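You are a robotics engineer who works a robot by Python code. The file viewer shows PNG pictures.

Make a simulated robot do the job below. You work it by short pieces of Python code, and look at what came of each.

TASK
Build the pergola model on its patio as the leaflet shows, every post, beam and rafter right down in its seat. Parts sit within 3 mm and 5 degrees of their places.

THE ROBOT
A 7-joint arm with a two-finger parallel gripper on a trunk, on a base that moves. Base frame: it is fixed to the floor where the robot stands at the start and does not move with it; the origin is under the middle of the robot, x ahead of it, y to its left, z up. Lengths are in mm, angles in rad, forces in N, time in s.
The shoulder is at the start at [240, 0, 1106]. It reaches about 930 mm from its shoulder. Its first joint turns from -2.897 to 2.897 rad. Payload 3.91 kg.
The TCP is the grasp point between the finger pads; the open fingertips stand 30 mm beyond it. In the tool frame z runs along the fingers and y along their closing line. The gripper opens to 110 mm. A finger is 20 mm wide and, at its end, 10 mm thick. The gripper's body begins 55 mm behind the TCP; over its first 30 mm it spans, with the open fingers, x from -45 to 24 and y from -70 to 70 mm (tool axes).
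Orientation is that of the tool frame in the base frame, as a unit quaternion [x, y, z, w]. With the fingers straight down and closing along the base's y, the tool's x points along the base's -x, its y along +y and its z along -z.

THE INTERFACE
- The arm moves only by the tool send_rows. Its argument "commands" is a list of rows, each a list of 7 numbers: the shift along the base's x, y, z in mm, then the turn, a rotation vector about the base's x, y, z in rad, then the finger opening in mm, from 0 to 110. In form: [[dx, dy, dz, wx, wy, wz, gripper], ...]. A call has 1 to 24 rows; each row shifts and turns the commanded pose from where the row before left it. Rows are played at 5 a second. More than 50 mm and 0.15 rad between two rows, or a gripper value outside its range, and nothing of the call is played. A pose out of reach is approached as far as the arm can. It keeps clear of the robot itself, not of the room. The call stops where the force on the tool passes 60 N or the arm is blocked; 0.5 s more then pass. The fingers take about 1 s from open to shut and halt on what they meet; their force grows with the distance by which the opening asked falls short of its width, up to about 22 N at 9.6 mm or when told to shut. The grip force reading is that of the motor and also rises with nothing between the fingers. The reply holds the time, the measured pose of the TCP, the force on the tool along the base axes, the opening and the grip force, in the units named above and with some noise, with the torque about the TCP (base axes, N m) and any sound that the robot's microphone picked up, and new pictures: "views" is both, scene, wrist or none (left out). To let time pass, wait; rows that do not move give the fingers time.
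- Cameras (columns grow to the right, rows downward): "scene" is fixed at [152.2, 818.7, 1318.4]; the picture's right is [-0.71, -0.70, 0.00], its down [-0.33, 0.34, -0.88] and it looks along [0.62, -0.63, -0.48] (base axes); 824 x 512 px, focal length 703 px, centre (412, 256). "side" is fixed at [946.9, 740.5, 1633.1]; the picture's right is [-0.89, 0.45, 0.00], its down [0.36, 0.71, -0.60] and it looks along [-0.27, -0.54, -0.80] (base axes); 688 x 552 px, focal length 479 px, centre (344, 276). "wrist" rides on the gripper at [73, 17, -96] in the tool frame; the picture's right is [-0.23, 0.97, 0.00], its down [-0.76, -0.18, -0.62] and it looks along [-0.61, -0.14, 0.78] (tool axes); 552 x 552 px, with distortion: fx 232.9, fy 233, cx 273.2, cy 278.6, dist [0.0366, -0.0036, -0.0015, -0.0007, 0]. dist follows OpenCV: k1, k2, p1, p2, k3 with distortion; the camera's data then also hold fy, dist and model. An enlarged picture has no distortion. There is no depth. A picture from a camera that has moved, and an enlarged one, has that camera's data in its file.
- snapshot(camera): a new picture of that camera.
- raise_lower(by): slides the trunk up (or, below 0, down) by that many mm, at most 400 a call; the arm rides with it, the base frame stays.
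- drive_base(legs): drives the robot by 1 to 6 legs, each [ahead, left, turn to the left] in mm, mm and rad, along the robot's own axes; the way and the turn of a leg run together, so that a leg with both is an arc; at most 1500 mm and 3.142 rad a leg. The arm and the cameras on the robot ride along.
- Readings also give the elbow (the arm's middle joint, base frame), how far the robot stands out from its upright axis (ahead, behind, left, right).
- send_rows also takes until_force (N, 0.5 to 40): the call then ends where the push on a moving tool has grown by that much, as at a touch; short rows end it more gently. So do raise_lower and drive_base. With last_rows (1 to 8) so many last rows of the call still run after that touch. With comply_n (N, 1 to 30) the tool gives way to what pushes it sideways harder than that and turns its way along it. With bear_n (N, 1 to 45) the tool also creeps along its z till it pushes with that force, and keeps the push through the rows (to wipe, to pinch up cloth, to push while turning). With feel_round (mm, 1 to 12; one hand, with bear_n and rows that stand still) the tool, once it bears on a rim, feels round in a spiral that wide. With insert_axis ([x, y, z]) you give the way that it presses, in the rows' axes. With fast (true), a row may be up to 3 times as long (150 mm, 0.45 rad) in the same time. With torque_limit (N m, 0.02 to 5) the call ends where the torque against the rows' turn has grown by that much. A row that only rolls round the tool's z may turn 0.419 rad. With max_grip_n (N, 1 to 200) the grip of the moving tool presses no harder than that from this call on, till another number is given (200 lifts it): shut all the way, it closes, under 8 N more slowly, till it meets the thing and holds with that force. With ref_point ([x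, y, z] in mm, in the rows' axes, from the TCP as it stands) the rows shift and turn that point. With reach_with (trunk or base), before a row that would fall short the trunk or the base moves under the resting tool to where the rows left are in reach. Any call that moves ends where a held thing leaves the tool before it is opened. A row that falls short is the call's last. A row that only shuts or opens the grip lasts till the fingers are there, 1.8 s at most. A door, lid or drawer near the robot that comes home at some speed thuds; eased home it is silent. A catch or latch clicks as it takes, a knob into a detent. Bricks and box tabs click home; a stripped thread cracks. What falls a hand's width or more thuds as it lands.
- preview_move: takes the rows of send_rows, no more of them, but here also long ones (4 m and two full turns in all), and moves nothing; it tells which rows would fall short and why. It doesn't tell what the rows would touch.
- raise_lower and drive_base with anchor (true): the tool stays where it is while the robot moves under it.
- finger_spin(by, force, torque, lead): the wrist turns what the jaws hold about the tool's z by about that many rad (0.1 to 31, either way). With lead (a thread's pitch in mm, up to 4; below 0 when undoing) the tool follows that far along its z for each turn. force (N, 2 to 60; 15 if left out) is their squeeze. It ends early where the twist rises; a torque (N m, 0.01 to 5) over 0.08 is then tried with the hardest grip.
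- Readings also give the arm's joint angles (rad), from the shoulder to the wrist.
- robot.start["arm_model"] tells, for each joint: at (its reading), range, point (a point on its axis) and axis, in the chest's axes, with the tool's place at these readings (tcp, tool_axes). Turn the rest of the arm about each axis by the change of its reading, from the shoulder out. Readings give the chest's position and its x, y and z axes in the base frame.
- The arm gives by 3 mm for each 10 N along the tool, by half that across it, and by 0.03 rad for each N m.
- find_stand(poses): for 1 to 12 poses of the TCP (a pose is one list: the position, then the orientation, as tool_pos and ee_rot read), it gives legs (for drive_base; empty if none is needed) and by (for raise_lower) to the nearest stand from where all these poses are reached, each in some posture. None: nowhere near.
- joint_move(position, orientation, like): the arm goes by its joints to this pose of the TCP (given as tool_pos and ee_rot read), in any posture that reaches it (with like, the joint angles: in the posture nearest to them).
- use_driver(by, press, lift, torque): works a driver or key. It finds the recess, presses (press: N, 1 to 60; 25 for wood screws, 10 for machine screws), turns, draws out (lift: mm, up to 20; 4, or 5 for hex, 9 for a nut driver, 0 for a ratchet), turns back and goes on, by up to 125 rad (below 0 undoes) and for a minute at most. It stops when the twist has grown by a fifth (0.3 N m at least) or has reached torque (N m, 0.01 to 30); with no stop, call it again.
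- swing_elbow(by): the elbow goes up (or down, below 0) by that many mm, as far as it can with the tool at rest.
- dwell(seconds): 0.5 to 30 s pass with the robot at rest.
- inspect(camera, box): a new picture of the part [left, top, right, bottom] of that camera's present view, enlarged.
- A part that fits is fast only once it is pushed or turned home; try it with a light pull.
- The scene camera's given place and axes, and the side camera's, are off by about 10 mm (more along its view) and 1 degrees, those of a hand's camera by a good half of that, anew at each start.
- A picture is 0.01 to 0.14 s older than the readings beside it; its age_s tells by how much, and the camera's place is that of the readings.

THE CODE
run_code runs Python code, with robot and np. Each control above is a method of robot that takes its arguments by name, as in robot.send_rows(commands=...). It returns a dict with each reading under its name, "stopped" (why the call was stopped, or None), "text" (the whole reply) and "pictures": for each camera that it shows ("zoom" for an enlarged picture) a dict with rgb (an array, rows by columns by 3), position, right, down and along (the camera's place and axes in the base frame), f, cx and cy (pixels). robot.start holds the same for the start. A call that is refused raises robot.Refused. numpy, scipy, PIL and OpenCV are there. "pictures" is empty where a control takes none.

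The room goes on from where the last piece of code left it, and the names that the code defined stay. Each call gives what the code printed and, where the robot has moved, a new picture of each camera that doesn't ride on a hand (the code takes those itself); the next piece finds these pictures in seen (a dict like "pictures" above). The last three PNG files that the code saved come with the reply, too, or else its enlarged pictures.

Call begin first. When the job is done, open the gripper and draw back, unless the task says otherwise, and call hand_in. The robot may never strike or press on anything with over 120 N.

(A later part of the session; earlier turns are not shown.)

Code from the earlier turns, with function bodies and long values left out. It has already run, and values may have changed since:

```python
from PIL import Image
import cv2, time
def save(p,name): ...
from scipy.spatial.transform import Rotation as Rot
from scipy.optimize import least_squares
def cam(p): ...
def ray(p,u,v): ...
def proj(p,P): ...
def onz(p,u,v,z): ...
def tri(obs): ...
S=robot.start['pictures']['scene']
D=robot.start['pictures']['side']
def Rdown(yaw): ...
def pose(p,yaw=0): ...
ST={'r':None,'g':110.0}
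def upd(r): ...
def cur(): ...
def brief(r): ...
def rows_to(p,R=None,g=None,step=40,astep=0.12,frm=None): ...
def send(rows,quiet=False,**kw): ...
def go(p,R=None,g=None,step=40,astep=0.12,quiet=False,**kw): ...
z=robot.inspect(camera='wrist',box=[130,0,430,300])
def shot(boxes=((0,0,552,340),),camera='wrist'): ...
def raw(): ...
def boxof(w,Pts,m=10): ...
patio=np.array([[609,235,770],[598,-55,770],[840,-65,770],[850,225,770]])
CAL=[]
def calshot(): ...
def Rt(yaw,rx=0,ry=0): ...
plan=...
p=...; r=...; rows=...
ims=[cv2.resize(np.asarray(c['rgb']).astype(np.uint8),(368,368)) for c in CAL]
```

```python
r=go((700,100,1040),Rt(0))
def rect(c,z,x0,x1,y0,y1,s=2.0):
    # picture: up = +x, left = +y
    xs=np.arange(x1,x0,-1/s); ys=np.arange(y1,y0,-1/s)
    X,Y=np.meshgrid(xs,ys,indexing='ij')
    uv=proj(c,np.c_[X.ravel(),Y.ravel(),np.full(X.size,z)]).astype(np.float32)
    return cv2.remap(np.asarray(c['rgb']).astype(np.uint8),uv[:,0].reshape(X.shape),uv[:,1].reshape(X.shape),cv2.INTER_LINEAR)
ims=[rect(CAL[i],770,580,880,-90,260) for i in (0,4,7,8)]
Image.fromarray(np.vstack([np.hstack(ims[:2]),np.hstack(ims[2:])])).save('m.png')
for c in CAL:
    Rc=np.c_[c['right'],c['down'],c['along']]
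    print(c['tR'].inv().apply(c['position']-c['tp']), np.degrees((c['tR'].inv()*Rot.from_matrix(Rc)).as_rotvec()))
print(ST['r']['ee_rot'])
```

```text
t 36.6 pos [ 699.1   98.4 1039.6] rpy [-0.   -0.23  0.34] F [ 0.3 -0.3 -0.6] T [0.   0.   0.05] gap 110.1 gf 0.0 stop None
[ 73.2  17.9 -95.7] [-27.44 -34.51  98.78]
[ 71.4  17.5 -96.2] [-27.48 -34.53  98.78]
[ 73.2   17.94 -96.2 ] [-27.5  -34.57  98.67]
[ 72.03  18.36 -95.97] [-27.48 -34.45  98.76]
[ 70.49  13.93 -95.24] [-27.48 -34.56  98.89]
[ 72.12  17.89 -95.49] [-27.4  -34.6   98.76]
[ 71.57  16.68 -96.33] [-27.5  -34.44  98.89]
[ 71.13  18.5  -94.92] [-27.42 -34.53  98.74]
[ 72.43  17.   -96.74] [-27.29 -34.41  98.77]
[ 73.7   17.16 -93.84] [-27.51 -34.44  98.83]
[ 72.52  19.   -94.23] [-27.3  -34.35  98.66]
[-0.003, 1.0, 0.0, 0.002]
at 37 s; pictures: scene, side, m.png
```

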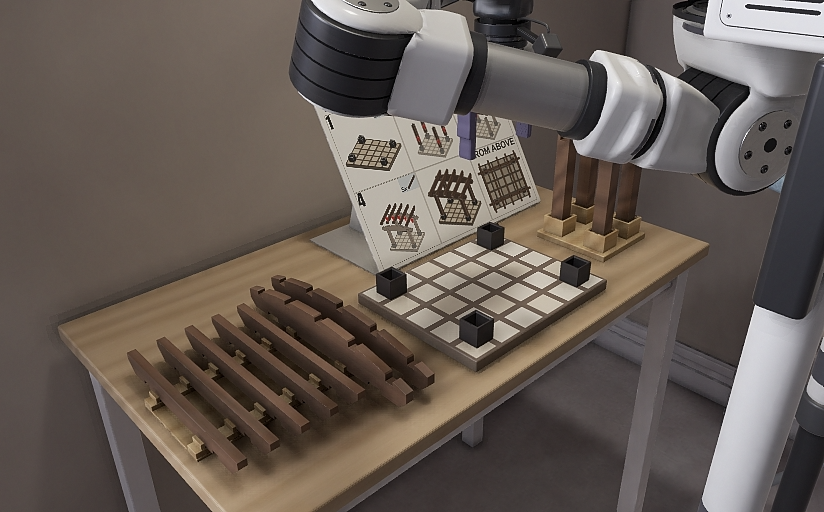

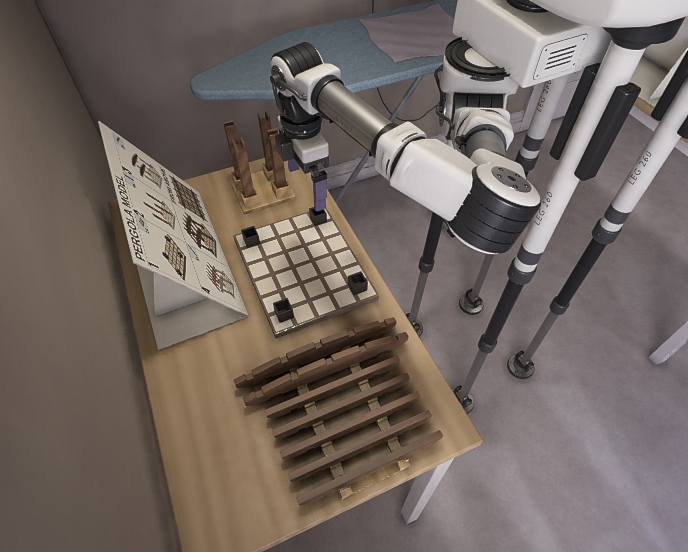

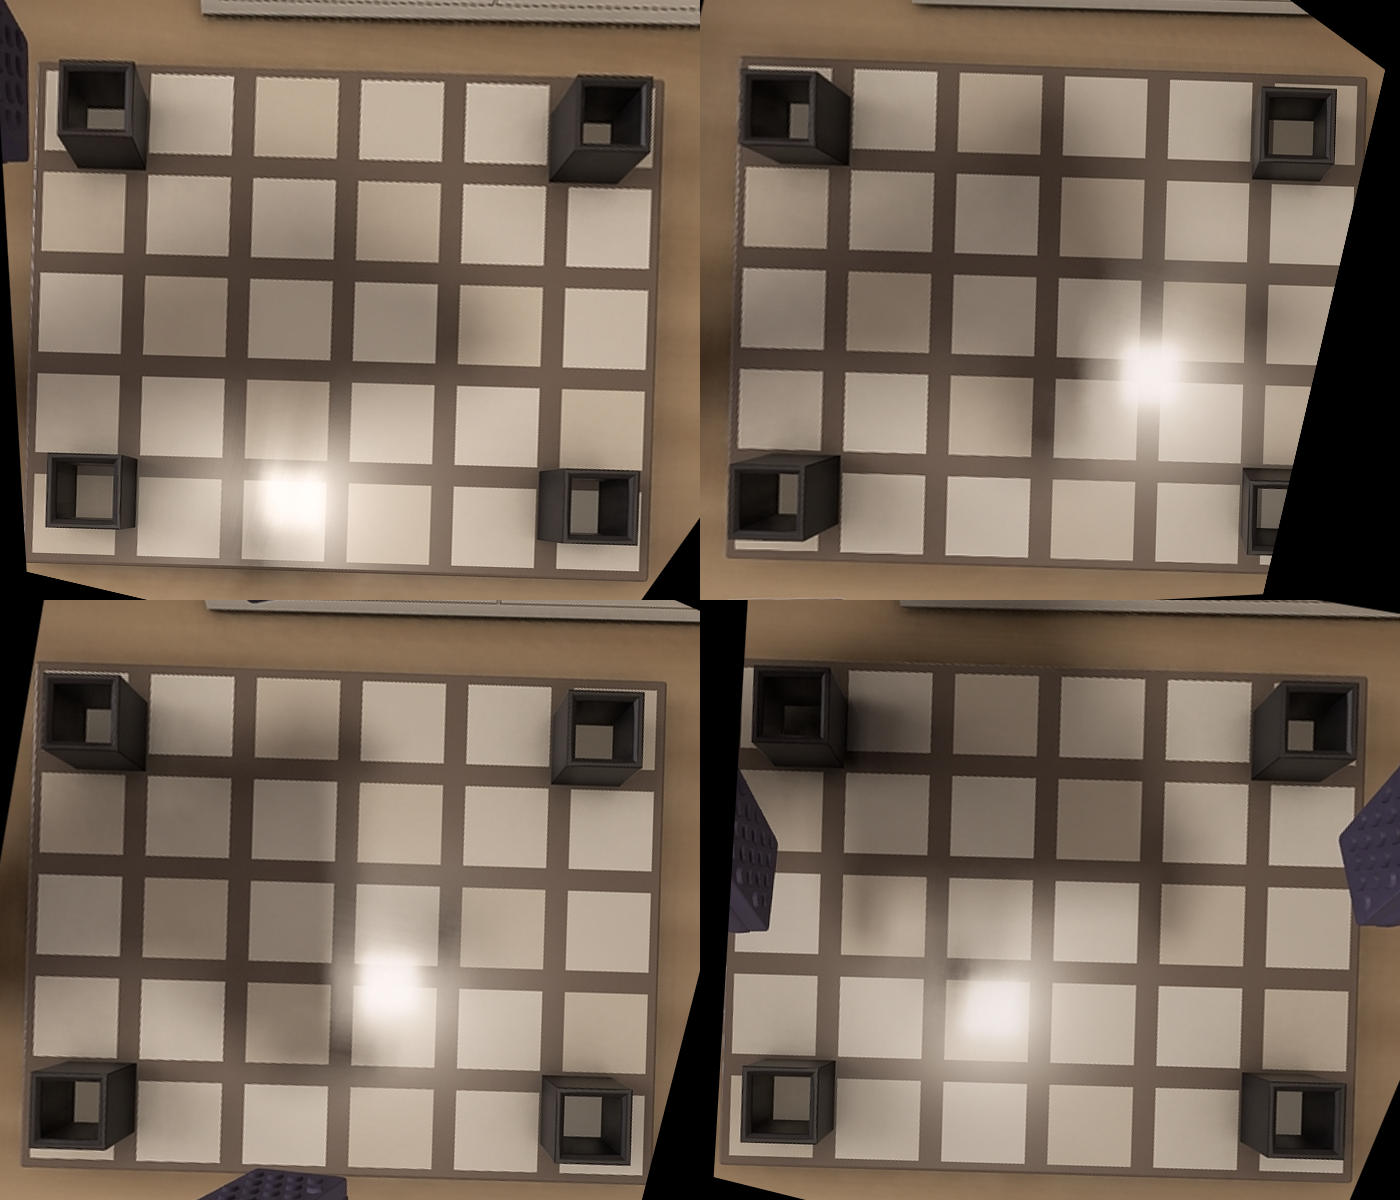

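```python
from scipy.ndimage import map_coordinates, gaussian_filter
def gray(c):
    if 'g' not in c: c['g']=gaussian_filter(np.asarray(c['rgb']).astype(float).mean(2),0.6)
    return c['g']
def campose(c): return np.array(c['position'],float),Rot.from_matrix(np.c_[c['right'],c['down'],c['along']])
def withpose(c,t,R):
    d=dict(c); M=R.as_matrix(); d['position']=np.array(t,float); d['right'],d['down'],d['along']=M[:,0],M[:,1],M[:,2]; return d
# patio frame: G = x0,y0,z0,yaw,pitch_x,pitch_y,size_x,size_y
G=np.array([720.,87.5,770,np.radians(-1.5),50.3,52.5,40.2,42.])
def p2w(G,L):
    L=np.atleast_2d(L); return Rot.from_euler('z',G[3]).apply(L)+G[:3]
EL=[]
for i in range(5):
    for j in range(6):
        if i in(0,4) and j in (0,5): continue
        for ax in (0,1):
            for sg in(-1,1):
                for t in(-0.3,0,0.3): EL.append((i-2,j-2.5,ax,sg,t))
EL=np.array(EL)
def elocal(G,E):
    ax=E[:,2]==0
    x=E[:,0]*G[4]+np.where(ax,E[:,3]*.5,E[:,4])*G[6]; y=E[:,1]*G[5]+np.where(ax,E[:,4],E[:,3]*.5)*G[7]
    n=np.c_[np.where(ax,E[:,3],0),np.where(ax,0,E[:,3]),0*x]
    return np.c_[x,y,0*x],n
def detect(c,G,rng=4.5):
    L,n=elocal(G,EL); s=np.arange(-rng,rng+.01,0.15); g=gray(c); H,W=g.shape
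    Pw=p2w(G,(L[:,None,:]+s[None,:,None]*n[:,None,:]).reshape(-1,3)); uv=proj(c,Pw).reshape(len(L),len(s),2)
    I=map_coordinates(g,[uv[...,1],uv[...,0]],order=3,mode='nearest')
    rgb=np.asarray(c['rgb']).astype(float)
    rb=map_coordinates(rgb[...,0]-rgb[...,2],[uv[...,1],uv[...,0]],order=1,mode='nearest')
    out=[];idx=[]
    for k in range(len(L)):
        if uv[k].min()<3 or uv[k,:,0].max()>W-4 or uv[k,:,1].max()>H-4: continue
        if I[k].min()<45 or I[k].max()>225 or rb[k].min()<8: continue
        d=-np.gradient(gaussian_filter(I[k],1.5)); m=d.argmax()
        if m<3 or m>len(s)-4 or I[k,:m].max()-I[k,m:].min()<30: continue
        a=m;b=m
        while a>0 and d[a-1]>.3*d[m]: a-=1
        while b<len(s)-1 and d[b+1]>.3*d[m]: b+=1
        w=d[a:b+1]-.3*d[m]; sm=(w*s[a:b+1]).sum()/w.sum()
        out.append([np.interp(sm,s,uv[k,:,0]),np.interp(sm,s,uv[k,:,1])]); idx.append(k)
    return np.array(idx),np.array(out)
def eres(c,G,idx,uv):
    L,n=elocal(G,EL[idx]); t=np.cross(n,[0,0,1.])
    a=proj(c,p2w(G,L)); b=proj(c,p2w(G,L+t)); d=b-a; d/=np.linalg.norm(d,axis=1)[:,None]
    return (uv-a)[:,0]*d[:,1]-(uv-a)[:,1]*d[:,0]
def pnp(c,G,iters=(4.5,3,2)):
    for rng in iters:
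        idx,uv=detect(c,G,rng); t0,R0=campose(c)
        f=lambda x: eres(withpose(c,t0+x[:3],Rot.from_rotvec(x[3:]/300)*R0),G,idx,uv)
        s=least_squares(f,np.zeros(6),loss='soft_l1',f_scale=0.3)
        c=withpose(c,t0+s.x[:3],Rot.from_rotvec(s.x[3:]/300)*R0)
    return c,idx,uv,np.median(np.abs(s.fun))
OBS=[]
for c in CAL:
    gray(c); c2,idx,uv,e=pnp(c,G); OBS.append((idx,uv)); t0,R0=campose(c); t1,R1=campose(c2)
    print(len(idx),round(e,3),R0.inv().apply(t1-t0),np.degrees((R0.inv()*R1).as_rotvec()))
def corr(c,X):
    t,R=campose(c); return withpose(c,t+R.apply(X[:3]),R*Rot.from_rotvec(X[3:6]/300))
def fromtool(c,X):
    R=c['tR']*Rot.from_rotvec(np.radians([-27.45,-34.5,98.78]))
    return withpose(c,c['tp']+c['tR'].apply([72.2,17.5,-95.6])+R.apply(X[:3]),R*Rot.from_rotvec(X[3:6]/300))
for fn in (fromtool,corr):
    f=lambda x: np.concatenate([eres(fn(c,x[8:]),x[:8],*o) for c,o in zip(CAL,OBS)])
    s=least_squares(f,np.r_[G,np.zeros(6)],loss='soft_l1',f_scale=0.5,x_scale='jac')
    print(fn.__name__,s.x,np.degrees(s.x[3]),np.median(np.abs(s.fun)),[round(np.median(np.abs(eres(fn(c,s.x[8:]),s.x[:8],*o))),2) for c,o in zip(CAL,OBS)])
```

```text
284 0.46 [-2.32  3.46  1.04] [ 0.45  0.24 -0.15]
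284 0.422 [-2.06 -0.75  5.87] [ 0.33  0.2  -0.17]
233 0.456 [-2.53  2.77  4.13] [ 0.26  0.21 -0.11]
282 0.438 [-2.02  2.61  1.89] [ 0.35  0.29 -0.13]
275 0.523 [-0.11  1.57  0.6 ] [ 0.25  0.37 -0.1 ]
253 0.431 [-0.64 -0.3   5.46] [ 0.16  0.37 -0.16]
284 0.444 [-0.07  3.63  2.23] [ 0.19  0.3  -0.12]
288 0.462 [-0.88  0.81  2.56] [ 0.27 -0.04 -0.3 ]
251 0.496 [-0.88  1.04  4.14] [ 0.26  0.02 -0.2 ]
259 0.426 [-0.77  2.79  1.58] [ 0.6   0.15 -0.15]
274 0.398 [-3.28  2.66  2.26] [ 0.    0.32 -0.03]
fromtool [721.44  87.54 776.44  -0.05  48.69  50.63  38.22  39.85  -1.1    1.74   9.29   1.95  -1.68   4.1 ] -2.610554624558092 0.5845375706098801 [np.float64(0.24), np.float64(0.86), np.float64(0.18), np.float64(0.65), np.float64(3.06), np.float64(0.44), np.float64(0.89), np.float64(0.47), np.float64(0.5), np.float64(0.58), np.float64(0.66)]
corr [721.04  88.43 774.6   -0.04  49.    50.98  38.47  40.11  -0.59   1.     8.46   1.38  -0.8    2.31] -2.2140954422142936 0.7367841565653648 [np.float64(0.17), np.float64(1.16), np.float64(0.45), np.float64(0.37), np.float64(1.63), np.float64(0.3), np.float64(1.17), np.float64(0.87), np.float64(1.04), np.float64(0.39), np.float64(1.56)]
at 37 s; pictures: none, as the robot has not moved
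```

```python
def fitall(G,CAL,OBS,Cs):
    def unpack(x):
        g=G.copy(); g[4]=x[0]; g[6:8]=x[1:3]
        cs=[withpose(c,campose(c)[0]+x[3+6*i:6+6*i],Rot.from_rotvec(x[6+6*i:9+6*i]/300)*campose(c)[1]) for i,c in enumerate(Cs)]
        return g,cs
    def f(x):
        g,cs=unpack(x); return np.concatenate([eres(c,g,*o) for c,o in zip(cs,OBS)])
    s=least_squares(f,np.r_[G[4],G[6:8],np.zeros(6*len(Cs))],loss='soft_l1',f_scale=0.3)
    return (*unpack(s.x),np.median(np.abs(s.fun)))
Cs=[pnp(c,G)[0] for c in CAL]
G1,Cs,e=fitall(G,CAL,OBS,Cs); print(G1,e)
OBS=[detect(c,G1,2.5) for c in Cs]
G1,Cs,e=fitall(G1,CAL,OBS,Cs); print(G1,e)
# camera poses in patio frame
Rg=Rot.from_euler('z',G1[3])
LP=[(Rg.inv().apply(campose(c)[0]-G1[:3]),Rg.inv()*campose(c)[1]) for c in Cs]
def he(fn,verbose=True):
    def f(x):
        Rg=Rot.from_euler('z',x[3]); out=[]
        for c,(t,R) in zip(CAL,LP):
            t1,R1=campose(fn(c,x[5:])); out.append(np.r_[Rg.apply(t*x[4])+x[:3]-t1,(Rg*R*R1.inv()).as_rotvec()*400])
        return np.concatenate(out)
    s=least_squares(f,np.r_[G1[:4],1,np.zeros(6)],x_scale='jac')
    print(fn.__name__,s.x,np.degrees(s.x[3]),s.x[4]); E=s.fun.reshape(-1,6).copy(); E[:,3:]*=57.3/400; print(E); print(E.std(0))
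    print('sd',np.sqrt(np.diag(np.linalg.inv(s.jac.T@s.jac)))*s.fun.std())
    return s.x
xa=he(fromtool); xb=he(corr)
```

```text
[720.    87.5  770.    -0.03  50.39  52.5   39.56  41.32] 0.041713905919519664
[720.    87.5  770.    -0.03  50.39  52.5   39.56  41.32] 0.0407224543480532
fromtool [721.03  87.57 780.39  -0.04   0.95  -1.15   1.91   8.9    1.36  -0.86   2.22] -2.2110249381382285 0.954687805946594
[[-0.36 -0.04  0.34 -0.01  0.02 -0.01]
 [ 0.56 -0.55  0.11 -0.04 -0.01 -0.01]
 [-0.08  0.82  0.21 -0.07 -0.    0.03]
 [-0.57 -0.33  0.15  0.    0.07  0.05]
 [ 2.12  0.8   0.18 -0.05  0.08 -0.1 ]
 [-0.68 -0.65  0.14  0.1  -0.06  0.06]
 [-0.69  0.15  0.9   0.01  0.14 -0.1 ]
 [-0.68 -0.45 -0.98 -0.08 -0.11  0.05]
 [ 0.39 -0.5  -0.05 -0.01  0.12 -0.03]
 [-0.97  0.51 -0.48  0.09 -0.05  0.  ]
 [ 0.97  0.25 -0.52 -0.03  0.03  0.08]]
[0.89 0.52 0.48 0.06 0.07 0.06]
sd [0.22 0.22 1.28 0.   0.   0.25 0.52 0.86 0.13 0.36 0.5 ]
corr [720.89  88.51 778.8   -0.04   0.96  -0.43   1.23   9.94   1.3   -1.09   2.61] -2.2932338193485444 0.9553874130784566
[[ 0.2  -0.04  0.14 -0.    0.04 -0.  ]
 [-0.66 -0.19 -0.67 -0.05  0.04 -0.01]
 [-0.38  0.51 -0.53  0.02  0.04 -0.05]
 [ 0.01 -0.75 -0.33 -0.03  0.04  0.01]
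 [-1.01 -0.29  0.42 -0.11  0.06  0.02]
 [ 0.16 -0.08  0.07  0.07  0.03  0.09]
 [-0.33  0.26  0.07  0.08  0.05 -0.02]
 [ 0.81 -0.11 -0.06 -0.09 -0.05  0.01]
 [ 0.28  0.32 -1.28  0.04 -0.02 -0.05]
 [ 0.04  0.21  0.85 -0.   -0.07  0.02]
 [ 0.91  0.16  1.32 -0.01 -0.15  0.  ]]
[0.55 0.33 0.69 0.06 0.06 0.04]
sd [0.18 0.18 1.06 0.   0.   0.2  0.43 0.71 0.11 0.3  0.42]
at 37 s; pictures: none, as the robot has not moved
```

```python
xm=(xa+xb)/2
G=G1.copy(); G[:4]=xm[:4]; G[4:]*=xm[4]; print(G,np.degrees(G[3]))
Rg=Rot.from_euler('z',G[3])
CW=[withpose(c,Rg.apply(t*xm[4])+G[:3],Rg*R) for c,(t,R) in zip(CAL,LP)]
# mean corrections
tc=np.mean([c['tR'].inv().apply(campose(w)[0]-c['tp']) for c,w in zip(CAL,CW)],0)
Rc=Rot.concatenate([c['tR'].inv()*campose(w)[1] for c,w in zip(CAL,CW)]).mean()
XC=np.r_[np.mean([campose(c)[1].inv().apply(campose(w)[0]-campose(c)[0]) for c,w in zip(CAL,CW)],0),300*Rot.concatenate([campose(c)[1].inv()*campose(w)[1] for c,w in zip(CAL,CW)]).mean().as_rotvec()]
print(tc,np.degrees(Rc.as_rotvec()),XC)
r=go((700,-150,1120),Rt(0)); print(r['elbow'])
FIX={}
def zoomat(camera,Pts,m=6,base=None):
    b=dict(S if camera=='scene' else D)
    if camera in FIX: b=withpose(b,*FIX[camera])
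    uv=proj(b,Pts); lo=uv.min(0)-m; hi=uv.max(0)+m; H,W=b['rgb'].shape[:2]
    z=dict(robot.inspect(camera=camera,box=[int(max(0,lo[0])),int(max(0,lo[1])),int(min(W,hi[0])),int(min(H,hi[1]))])['pictures']['zoom'])
    return withpose(z,*FIX[camera]) if camera in FIX else z
zs=zoomat('scene',patio,12); zd=zoomat('side',patio,12)
def overlay(c,segs,name=None,col=(0,255,0),sc=1,pts=None):
    im=np.ascontiguousarray(np.asarray(c['rgb']).astype(np.uint8))
    if sc!=1: im=cv2.resize(im,None,fx=sc,fy=sc,interpolation=cv2.INTER_CUBIC)
    for a,b in segs:
        uv=((proj(c,[a,b])+.5)*sc-.5)*16
        if np.abs(uv).max()<1e6: cv2.line(im,tuple(int(x) for x in uv[0]),tuple(int(x) for x in uv[1]),col,1,cv2.LINE_AA,4)
    if pts is not None:
        for uv in ((proj(c,pts)+.5)*sc-.5)*16:
            if np.abs(uv).max()<1e6: cv2.circle(im,tuple(int(x) for x in uv),24,(255,0,0),-1,cv2.LINE_AA,4)
    if name: Image.fromarray(im).save(name)
    return im
ep=p2w(G,elocal(G,EL)[0])
overlay(zs,[],'a.png',pts=ep); overlay(zd,[],'b.png',pts=ep)
```

```text
[720.96  88.04 779.6   -0.04  48.13  50.14  37.78  39.46] -2.2521293787433865
[ 65.45  15.09 -89.18] [-27.28 -34.33  99.33] [-0.77  1.57  9.37  1.3  -0.97  2.44]
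t 38.4 pos [ 704.  -148.9 1118.6] rpy [-0.    0.11 -0.11] F [0.4 0.3 0. ] T [-0.05  0.03 -0.01] gap 110.1 gf 0.0 stop None
[714.4, 206.1, 1251.3]
at 38 s; pictures: scene, side, a.png, b.png
```

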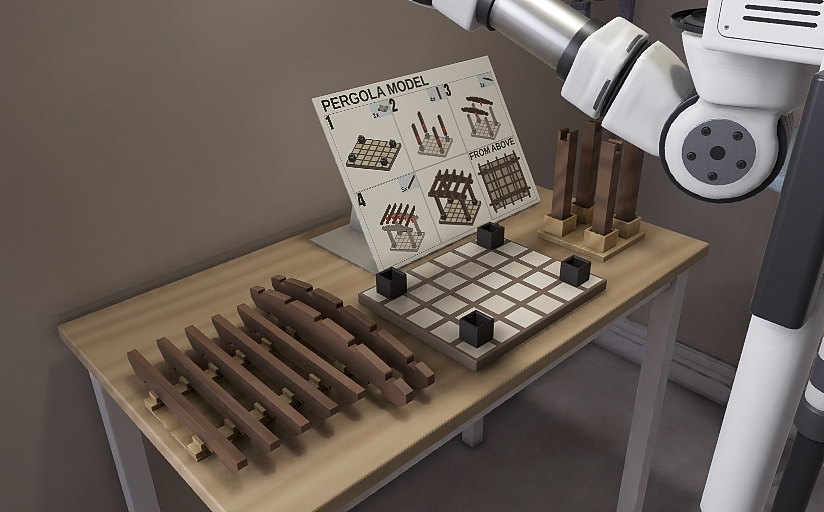

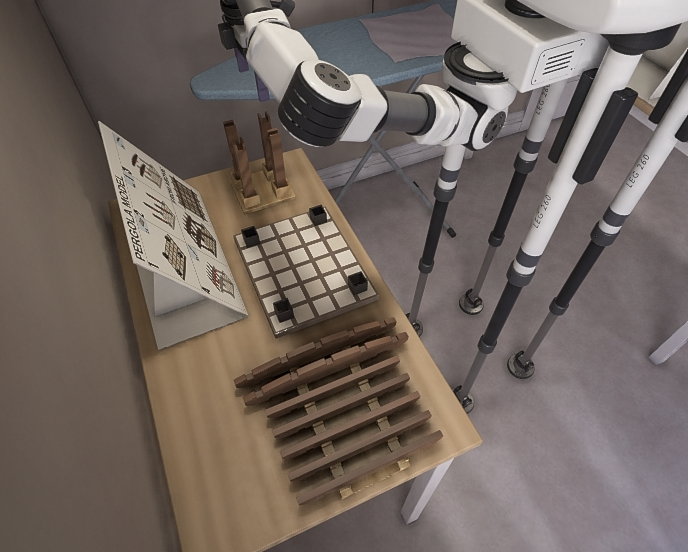

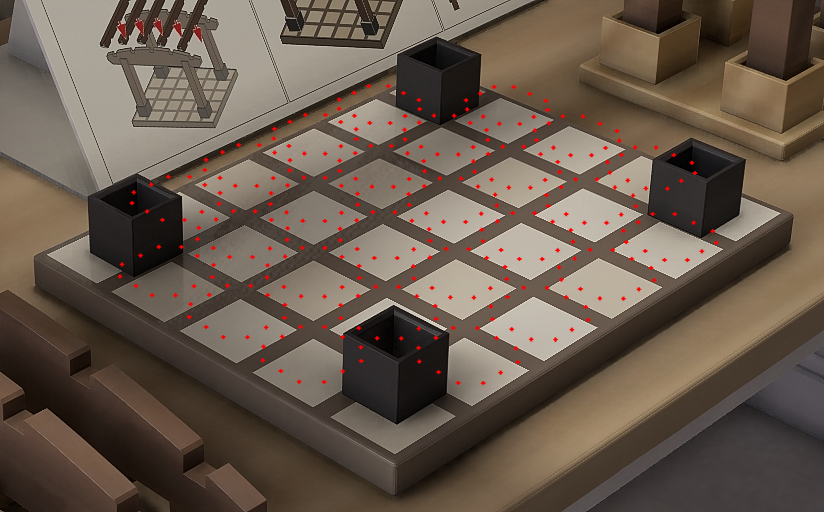

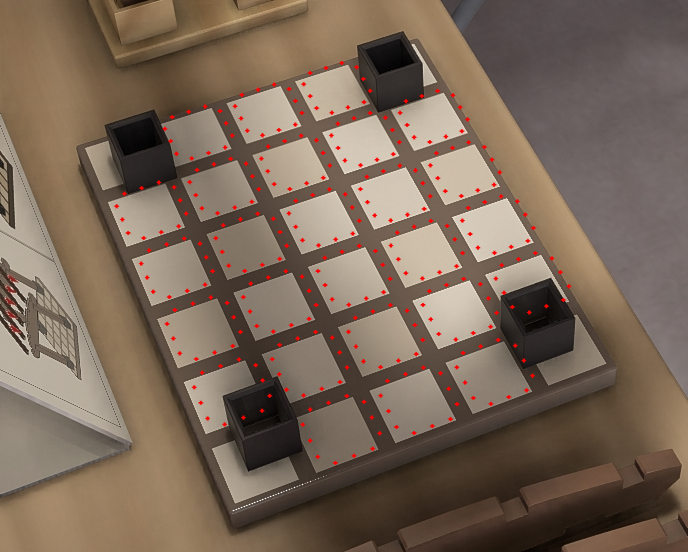

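```python
def pnp_pts(c,P,uv,w=0.05):
    t0,R0=campose(c)
    mk=lambda x: withpose(c,t0+x[:3],Rot.from_rotvec(x[3:]/600)*R0)
    s=least_squares(lambda x: np.r_[(proj(mk(x),P)-uv).ravel(),w*x],np.zeros(6)); return mk(s.x)
hx=2*G[4]+G[6]/2+2.5; hy=2.5*G[5]+G[7]/2+2.5
cn=p2w(G,np.array([[-hx,hy,0],[-hx,-hy,0],[hx,hy,0],[hx,-hy,0]]))
zs2=pnp_pts(zs,cn[:3],np.array([[396,462],[791,213],[35,256]]))
zd2=pnp_pts(zd,cn,np.array([[614,366],[417,39],[232,512],[78,147]]))
for nm,z,z0 in(('scene',zs2,zs),('side',zd2,zd)):
    gray(z); z['rgb0']=z['rgb']; a=np.asarray(z['rgb']).astype(float).copy(); a[...,0]+=10; z['rgb']=a
    c2,idx,uv,e=pnp(z,G,(4.5,3,2.5,2.5)); c2['rgb']=z['rgb0']; FIX[nm]=campose(c2)
    print(nm,len(idx),e,campose(c2)[0]-campose(z0)[0],np.degrees((campose(z0)[1].inv()*campose(c2)[1]).as_rotvec()))
    overlay(c2,[],nm+'.png',pts=ep)
ims=[rect(c,G[2]+33,590,860,-60,240,s=2.5) for c in (CW[0],CW[7])]
Image.fromarray(np.hstack(ims)).save('m.png')
```

```text
scene 270 0.04259161520427755 [-4.44  0.96  6.54] [ 0.33 -0.1   0.86]
side 285 0.060367143235154457 [-4.49  1.37 -0.23] [ 0.15 -0.07 -0.12]
at 38 s; pictures: scene.png, side.png, m.png
```

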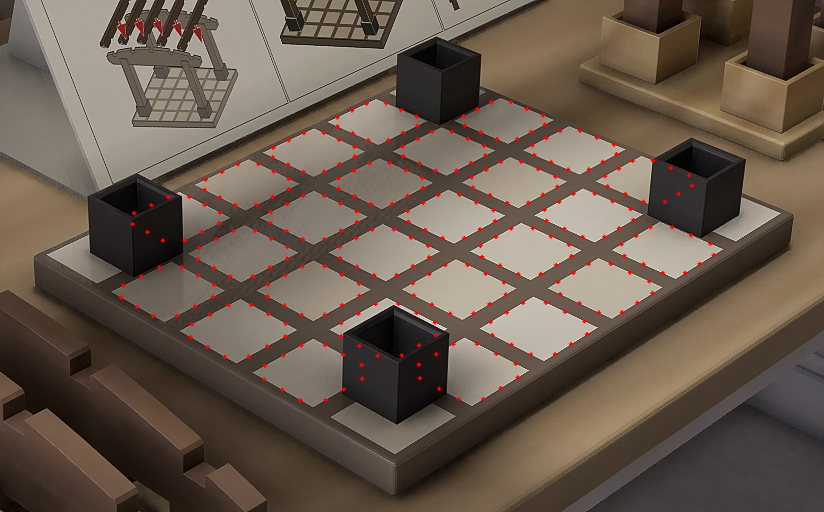

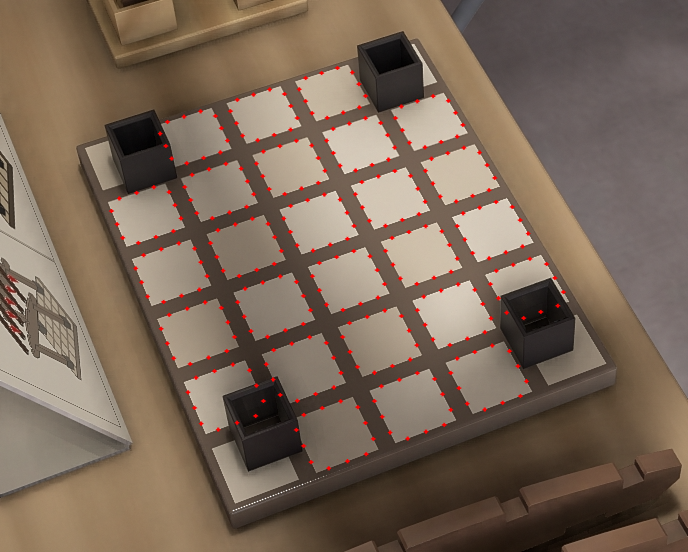

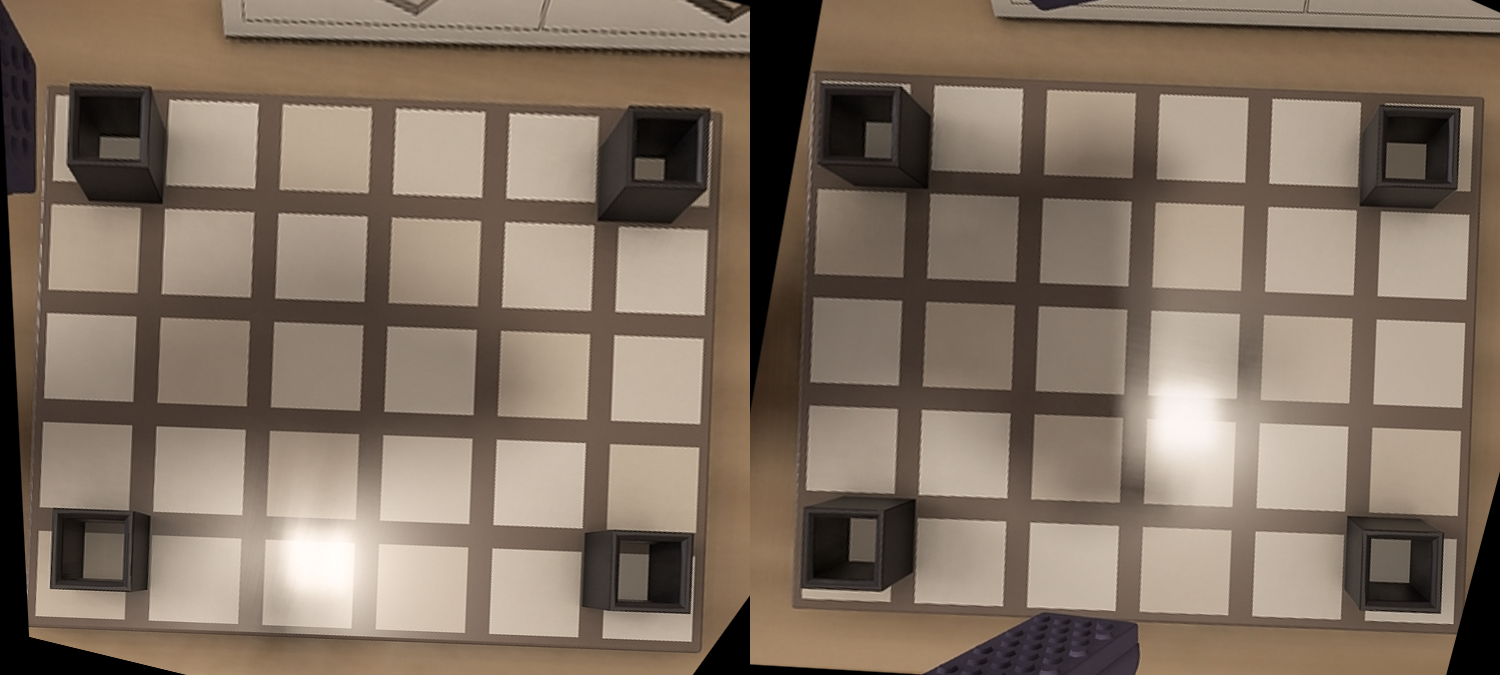

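```python
def box_edges(c0,R,h):
    out=[]
    for a in range(3):
        b,d=(a+1)%3,(a+2)%3
        for sb in(-1,1):
            for sd in(-1,1):
                p=np.zeros(3);p[b]=sb*h[b];p[d]=sd*h[d];q=p.copy();p[a]=-h[a];q[a]=h[a]
                n1=np.zeros(3);n1[b]=sb;n2=np.zeros(3);n2[d]=sd
                out.append((R.apply(p)+c0,R.apply(q)+c0,R.apply(n1),R.apply(n2)))
    return out
def vis(c,e):
    v=c['position']-(e[0]+e[1])/2; return int(v@e[2]>0)+int(v@e[3]>0)
def rgbs(c):
    if 'rs' not in c: c['rs']=gaussian_filter(np.asarray(c['rgb']).astype(float),(0.6,0.6,0))
    return c['rs']
def find_edge(c,A,B,ts,rng,thr=4):
    im=rgbs(c);H,W=im.shape[:2]; out=[]
    s=np.arange(-rng,rng+.01,.25)
    ab=proj(c,[A,B]); d=ab[1]-ab[0]
    if np.linalg.norm(d)<4: return out
    d/=np.linalg.norm(d); n=np.array([d[1],-d[0]])
    for t,p in zip(ts,proj(c,A[None]+np.array(ts)[:,None]*(B-A)[None])):
        uv=p[None,None]+s[None,:,None]*n+np.array([-1.5,0,1.5])[:,None,None]*d
        if uv.min()<2 or uv[...,0].max()>W-3 or uv[...,1].max()>H-3: continue
        I=np.stack([map_coordinates(im[...,k],[uv[...,1],uv[...,0]],order=1).mean(0) for k in range(3)],1)
        g=np.linalg.norm(np.gradient(gaussian_filter(I,(2,0)),axis=0),axis=1)*4/1.73; m=g.argmax()
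        if m<1 or m>len(s)-2 or g[m]<thr: continue
        o=(g[m-1]-g[m+1])/(2*(g[m-1]-2*g[m]+g[m+1])-1e-9)
        out.append((t,p+(s[m]+o*.25)*n))
    return out
def fit_edges(model,x0,views,rngs=(6,3,2),n=7,thr=4,prior=None,sel=None,verbose=True):
    x=np.array(x0,float); x0=x.copy()
    for rng in rngs:
        E=model(x); obs=[]
        for vi,c in enumerate(views):
            I=[];T=[];U=[]
            for k,e in enumerate(E):
                if len(e)==4 and vis(c,e)!=1: continue
                if sel is not None and not sel(vi,k): continue
                for t,uv in find_edge(c,e[0],e[1],np.linspace(.12,.88,n),rng,thr): I.append(k);T.append(t);U.append(uv)
            obs.append((np.array(I,int),np.array(T),np.array(U)))
        def f(x):
            E=model(x); A=np.array([e[0] for e in E]); B=np.array([e[1] for e in E]); out=[]
            for c,(I,T,U) in zip(views,obs):
                if not len(I): continue
                a=proj(c,A[I]); d=proj(c,B[I])-a; d/=np.linalg.norm(d,axis=1)[:,None]
                out.append((U-a)[:,0]*d[:,1]-(U-a)[:,1]*d[:,0])
            if prior is not None: out.append((x-x0)*prior)
            return np.concatenate(out)
        s=least_squares(f,x,loss='cauchy',f_scale=0.5); x=s.x
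    if verbose: print('fit',x,'n',len(s.fun),'med',round(np.median(np.abs(s.fun)),2))
    return x
ZS=withpose(zs,*FIX['scene']); ZD=withpose(zd,*FIX['side'])
for z in(ZS,ZD): z.pop('g',None)
SOCK={}
for sx in(-1,1):
    for sy in(-1,1):
        m=lambda x: box_edges(p2w(G,[x[0],x[1],x[4]/2])[0],Rg,[x[2]/2,x[3]/2,x[4]/2])
        x=fit_edges(m,[85*sx,112*sy,32.6,32.6,33],CW+[ZS,ZD],rngs=(4,2)); SOCK[sx,sy]=x
ps=zoomat('scene',[[660,-150,760],[770,-150,760],[770,-250,965],[660,-250,965],[660,-250,760]],4); pd=zoomat('side',[[660,-150,760],[770,-150,760],[770,-250,965],[660,-250,965],[660,-150,965]],4)
save(ps,'a.png'); save(pd,'b.png')
z=zoomat('scene',p2w(G,[[-105,92,0],[-65,132,0],[-105,132,0],[-65,92,35]]),2); save(z,'c.png')
```

```text
fit [ -85.2  -112.24   32.55   32.67   32.21] n 438 med 0.14
fit [-85.23 112.32  32.57  32.63  32.1 ] n 477 med 0.14
fit [  85.17 -112.18   32.41   32.6    32.33] n 445 med 0.23
fit [ 85.22 112.27  32.53  32.52  32.2 ] n 493 med 0.16
at 38 s; pictures: a.png, b.png, c.png
```

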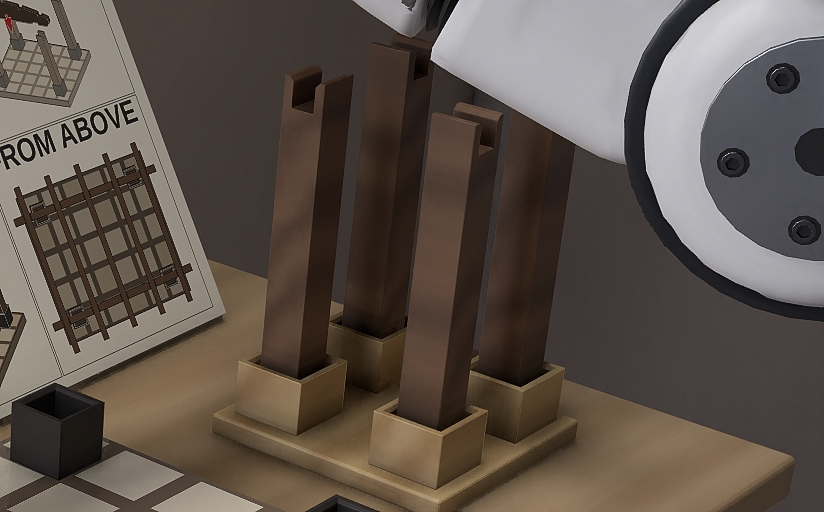

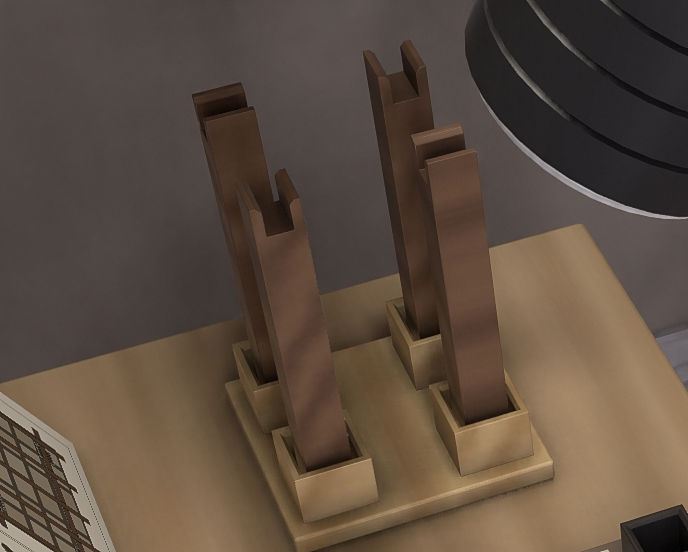

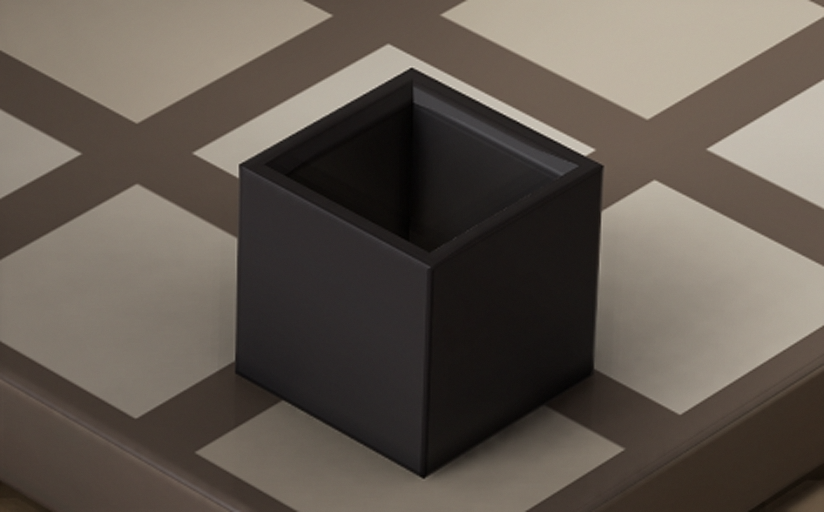

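```python
def wcorr(z):
    # mean of the two pose estimates
    a=corr(z,XC); ta,Ra=campose(a); tb=z['tp']+z['tR'].apply(tc); Rb=z['tR']*Rc
    return withpose(z,.6*ta+.4*tb,Rot.concatenate([Ra,Rb]).mean())
def wzoom(Pts,m=8,vmax=552):
    w=wcorr(raw()); b=boxof(w,Pts,m); b[3]=min(b[3],vmax)
    z=dict(robot.inspect(camera='wrist',box=b)['pictures']['zoom']); z['tp'],z['tR']=cur(); z['rawpose']=campose(z); return wcorr(z)
def wfix(z=None,verbose=True):
    # camera pose from the patio tiles
    q=wzoom(patio+[0,0,10],5,350); gray(q); c2,idx,uv,e=pnp(q,G,(3.5,2.5))
    t,R=campose(c2); tR=R*Rc.inv(); tp=t-tR.apply(tc)
    if verbose: print('wfix n',len(idx),'e',round(e,3),'true tcp',tp,'rpy',(tR*Rot.from_quat([0,1,0,0]).inv()).as_euler('xyz',degrees=True),'minus read',tp-cur()[0])
    return t,R,tp,tR,c2
pbox=np.array([[x,y,z] for x in(655,775) for y in(-250,-145) for z in(770,962)])
PV=[]
for p,R in [((720,-120,1040),Rt(0)),((680,-200,1060),Rt(0)),((720,-230,1050),Rt(60)),((730,-200,1060),Rt(90))]:
    r=go(p,R); upd(robot.dwell(seconds=0.5)); z=wzoom(pbox,5,360)
    try: t,R_,*_=wfix(); print('  diff',t-campose(z)[0])
    except Exception as ex: print(ex)
    PV.append(z)
def mosaic(ims,name='m.png',n=2):
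    ims=[np.asarray(i['rgb'] if isinstance(i,dict) else i).astype(np.uint8) for i in ims]
    H=max(i.shape[0] for i in ims);W=max(i.shape[1] for i in ims)
    ims=[np.pad(i,((0,H-i.shape[0]),(0,W-i.shape[1]),(0,0))) for i in ims]
    while len(ims)%n: ims.append(np.zeros_like(ims[0]))
    Image.fromarray(np.vstack([np.hstack(ims[i:i+n]) for i in range(0,len(ims),n)])).save(name)
mosaic(PV)
PS=ps;PD=pd
for o in [((302,78),(265,183)),((466,113),(446,144)),((400,44),(222,103)),((500,432),(463,474))]: print(tri([(PS,*o[0]),(PD,*o[1])]))
```

```text
t 39.4 pos [ 717.9 -120.3 1040.7] rpy [-0.11  0.11 -0.11] F [-0.6 -0.2  0.4] T [-0.01  0.   -0.02] gap 110.1 gf 0.0 stop None
wfix n 217 e 0.037 true tcp [ 717.98 -120.25 1040.19] rpy [-0.18  0.13 -0.14] minus read [-0.22 -0.25 -0.31]
  diff [ 0.09 -0.79  0.02]
t 40.9 pos [ 679.6 -199.1 1059.5] rpy [ 0.23 -0.23 -0.  ] F [0.  0.4 0.2] T [-0.01  0.01  0.  ] gap 110.1 gf 0.0 stop None
wfix n 205 e 0.037 true tcp [ 679.66 -199.16 1059.8 ] rpy [ 0.13 -0.16 -0.12] minus read [-0.04 -0.36  0.3 ]
  diff [-0.6  -0.76  0.43]
t 43.5 pos [ 719.1 -230.3 1049.6] rpy [-0.12 -0.2  60.36] F [ 0.1  0.3 -0.6] T [ 0.   -0.03  0.  ] gap 110.1 gf 0.1 stop None
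wfix n 158 e 0.026 true tcp [ 720.35 -231.28 1050.38] rpy [-0.28 -0.14 60.26] minus read [ 1.15 -1.18  0.68]
  diff [-0.14 -1.28 -0.02]
t 45.3 pos [ 732.9 -201.1 1062.4] rpy [ 0.16  0.16 90.32] F [ 0.3  0.3 -0.9] T [0.   0.04 0.01] gap 110.1 gf 0.1 stop None
wfix n 247 e 0.045 true tcp [ 732.15 -201.59 1061.69] rpy [ 0.21  0.22 90.13] minus read [-0.75 -0.39 -0.51]
  diff [ 0.06 -1.46 -0.72]
(array([ 758.08, -159.72,  959.58]), array([4.52, 4.52]))
(array([ 670.84, -159.85,  957.61]), array([0.09, 0.09]))
(array([ 753.26, -236.97,  956.47]), array([0.35, 0.35]))
(array([ 669.  , -197.16,  755.76]), array([27.79, 27.79]))
at 46 s; pictures: scene, side, m.png
```

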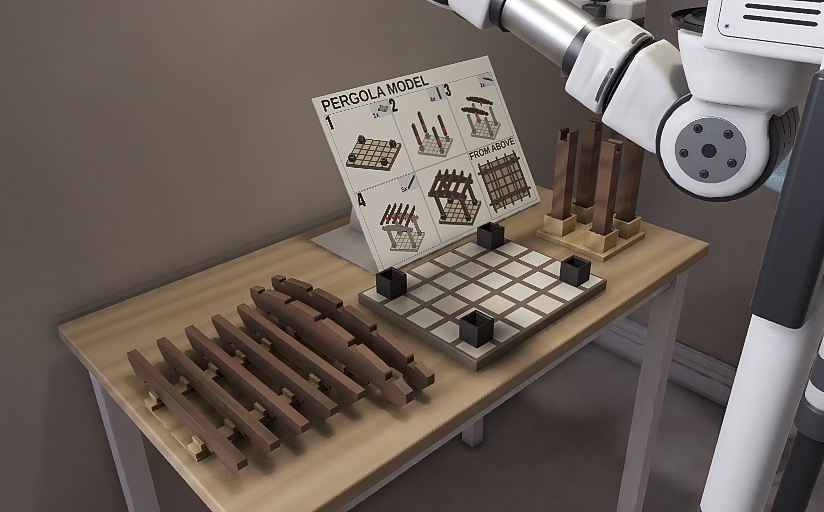

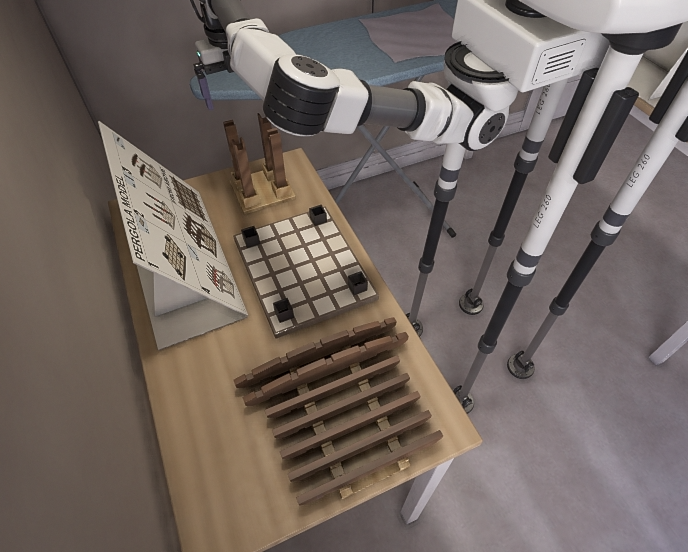

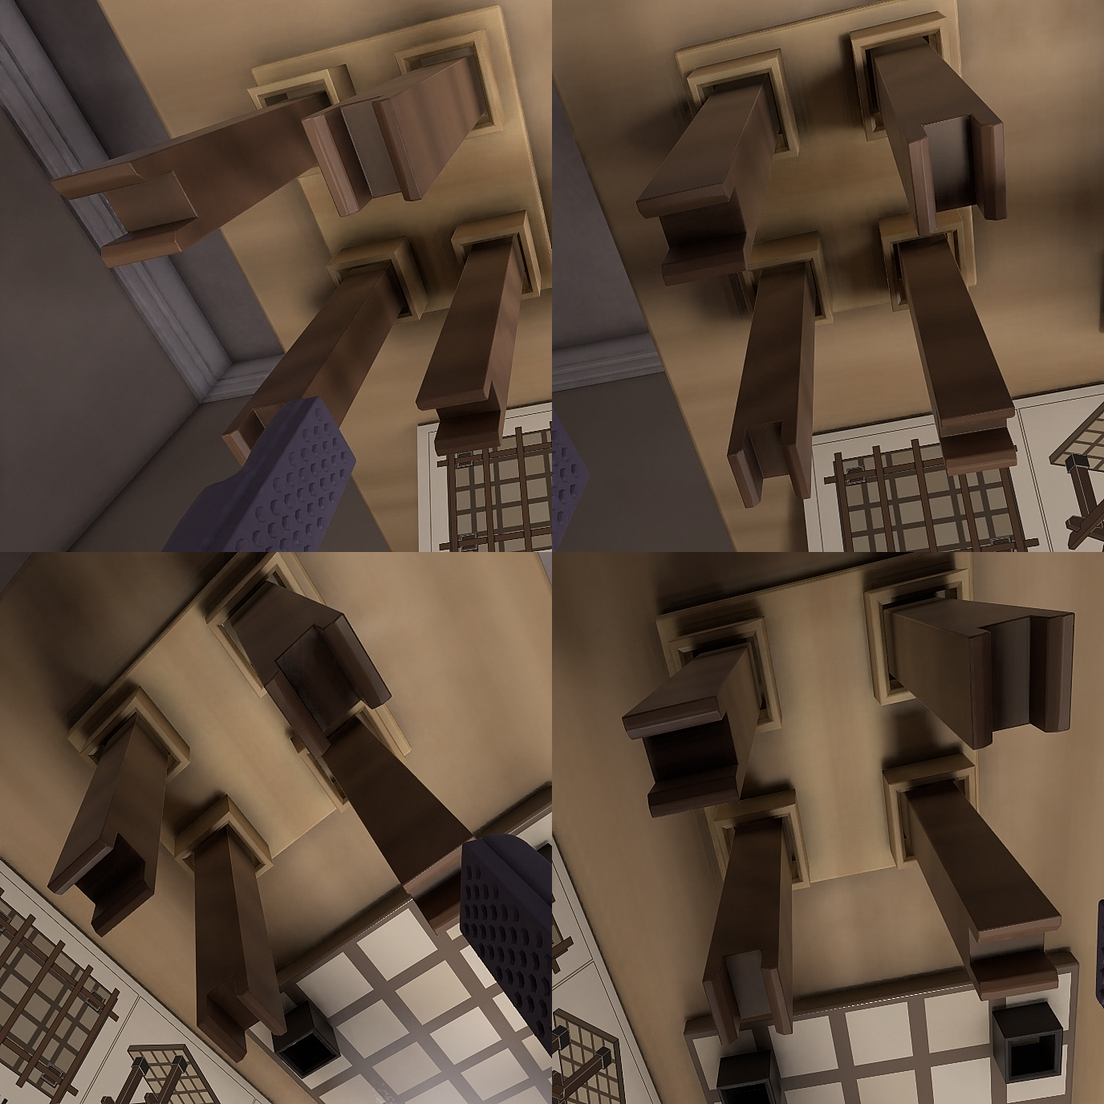

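```python
def post_edges(x,slot='y',L0=165,w=None):
    # x: top centre x,y,z, yaw, width, tilt x, tilt y (deg)
    R=Rot.from_euler('xy',x[5:7],degrees=True)*Rot.from_euler('z',x[3]+(0 if slot=='y' else 90),degrees=True)
    w=x[4] if w is None else w; top=np.array(x[:3]); E=[]
    for e in box_edges(top+R.apply([0,0,-(L0+16)/2]),R,[w/2,w/2,(L0-16)/2])[8:]: E.append(e)
    for s in(-1,1):
        E.append((top+R.apply([s*w/2,-w/2,0]),top+R.apply([s*w/2,w/2,0])))
        for t in(-1,1): E.append((top+R.apply([s*w/2,t*w/2,0]),top+R.apply([s*w/2,t*w/2,-16]),R.apply([s,0,0]),R.apply([0,t,0])))
    return E
POST={'A':([671,-160],'x'),'B':([757,-160],'y'),'C':([753,-237],'x'),'D':([671,-232],'y')}
PX={}
for k,(xy,sl) in POST.items():
    x=fit_edges(lambda x:post_edges(x,sl,150),[*xy,957.5,-2,24,0,0],[PS,PD],rngs=(12,6,3),prior=np.array([0,0,0,.3,1,3,3]),verbose=False)
    x=fit_edges(lambda x:post_edges(x,sl,150),x,PV+[PS,PD],rngs=(10,6,4),prior=np.array([0,0,0,0,0,1,1])); PX[k]=x
segs=[e[:2] for k in PX for e in post_edges(PX[k],POST[k][1],150)]
mosaic([overlay(c,segs) for c in PV]); overlay(PS,segs,'a.png'); overlay(PD,segs,'b.png')
```

```text
fit [ 671.59 -161.73  958.41   -2.42   23.59   -0.21    0.03] n 235 med 0.48
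fit [ 755.39 -165.12  957.81   -1.02   23.45    0.      0.04] n 223 med 0.34
fit [ 752.35 -236.99  957.5    -2.13   23.71    0.      0.11] n 223 med 0.34
fit [ 668.46 -233.5   958.98   -2.07   23.53   -0.04   -0.05] n 196 med 0.43
at 46 s; pictures: m.png, a.png, b.png
```

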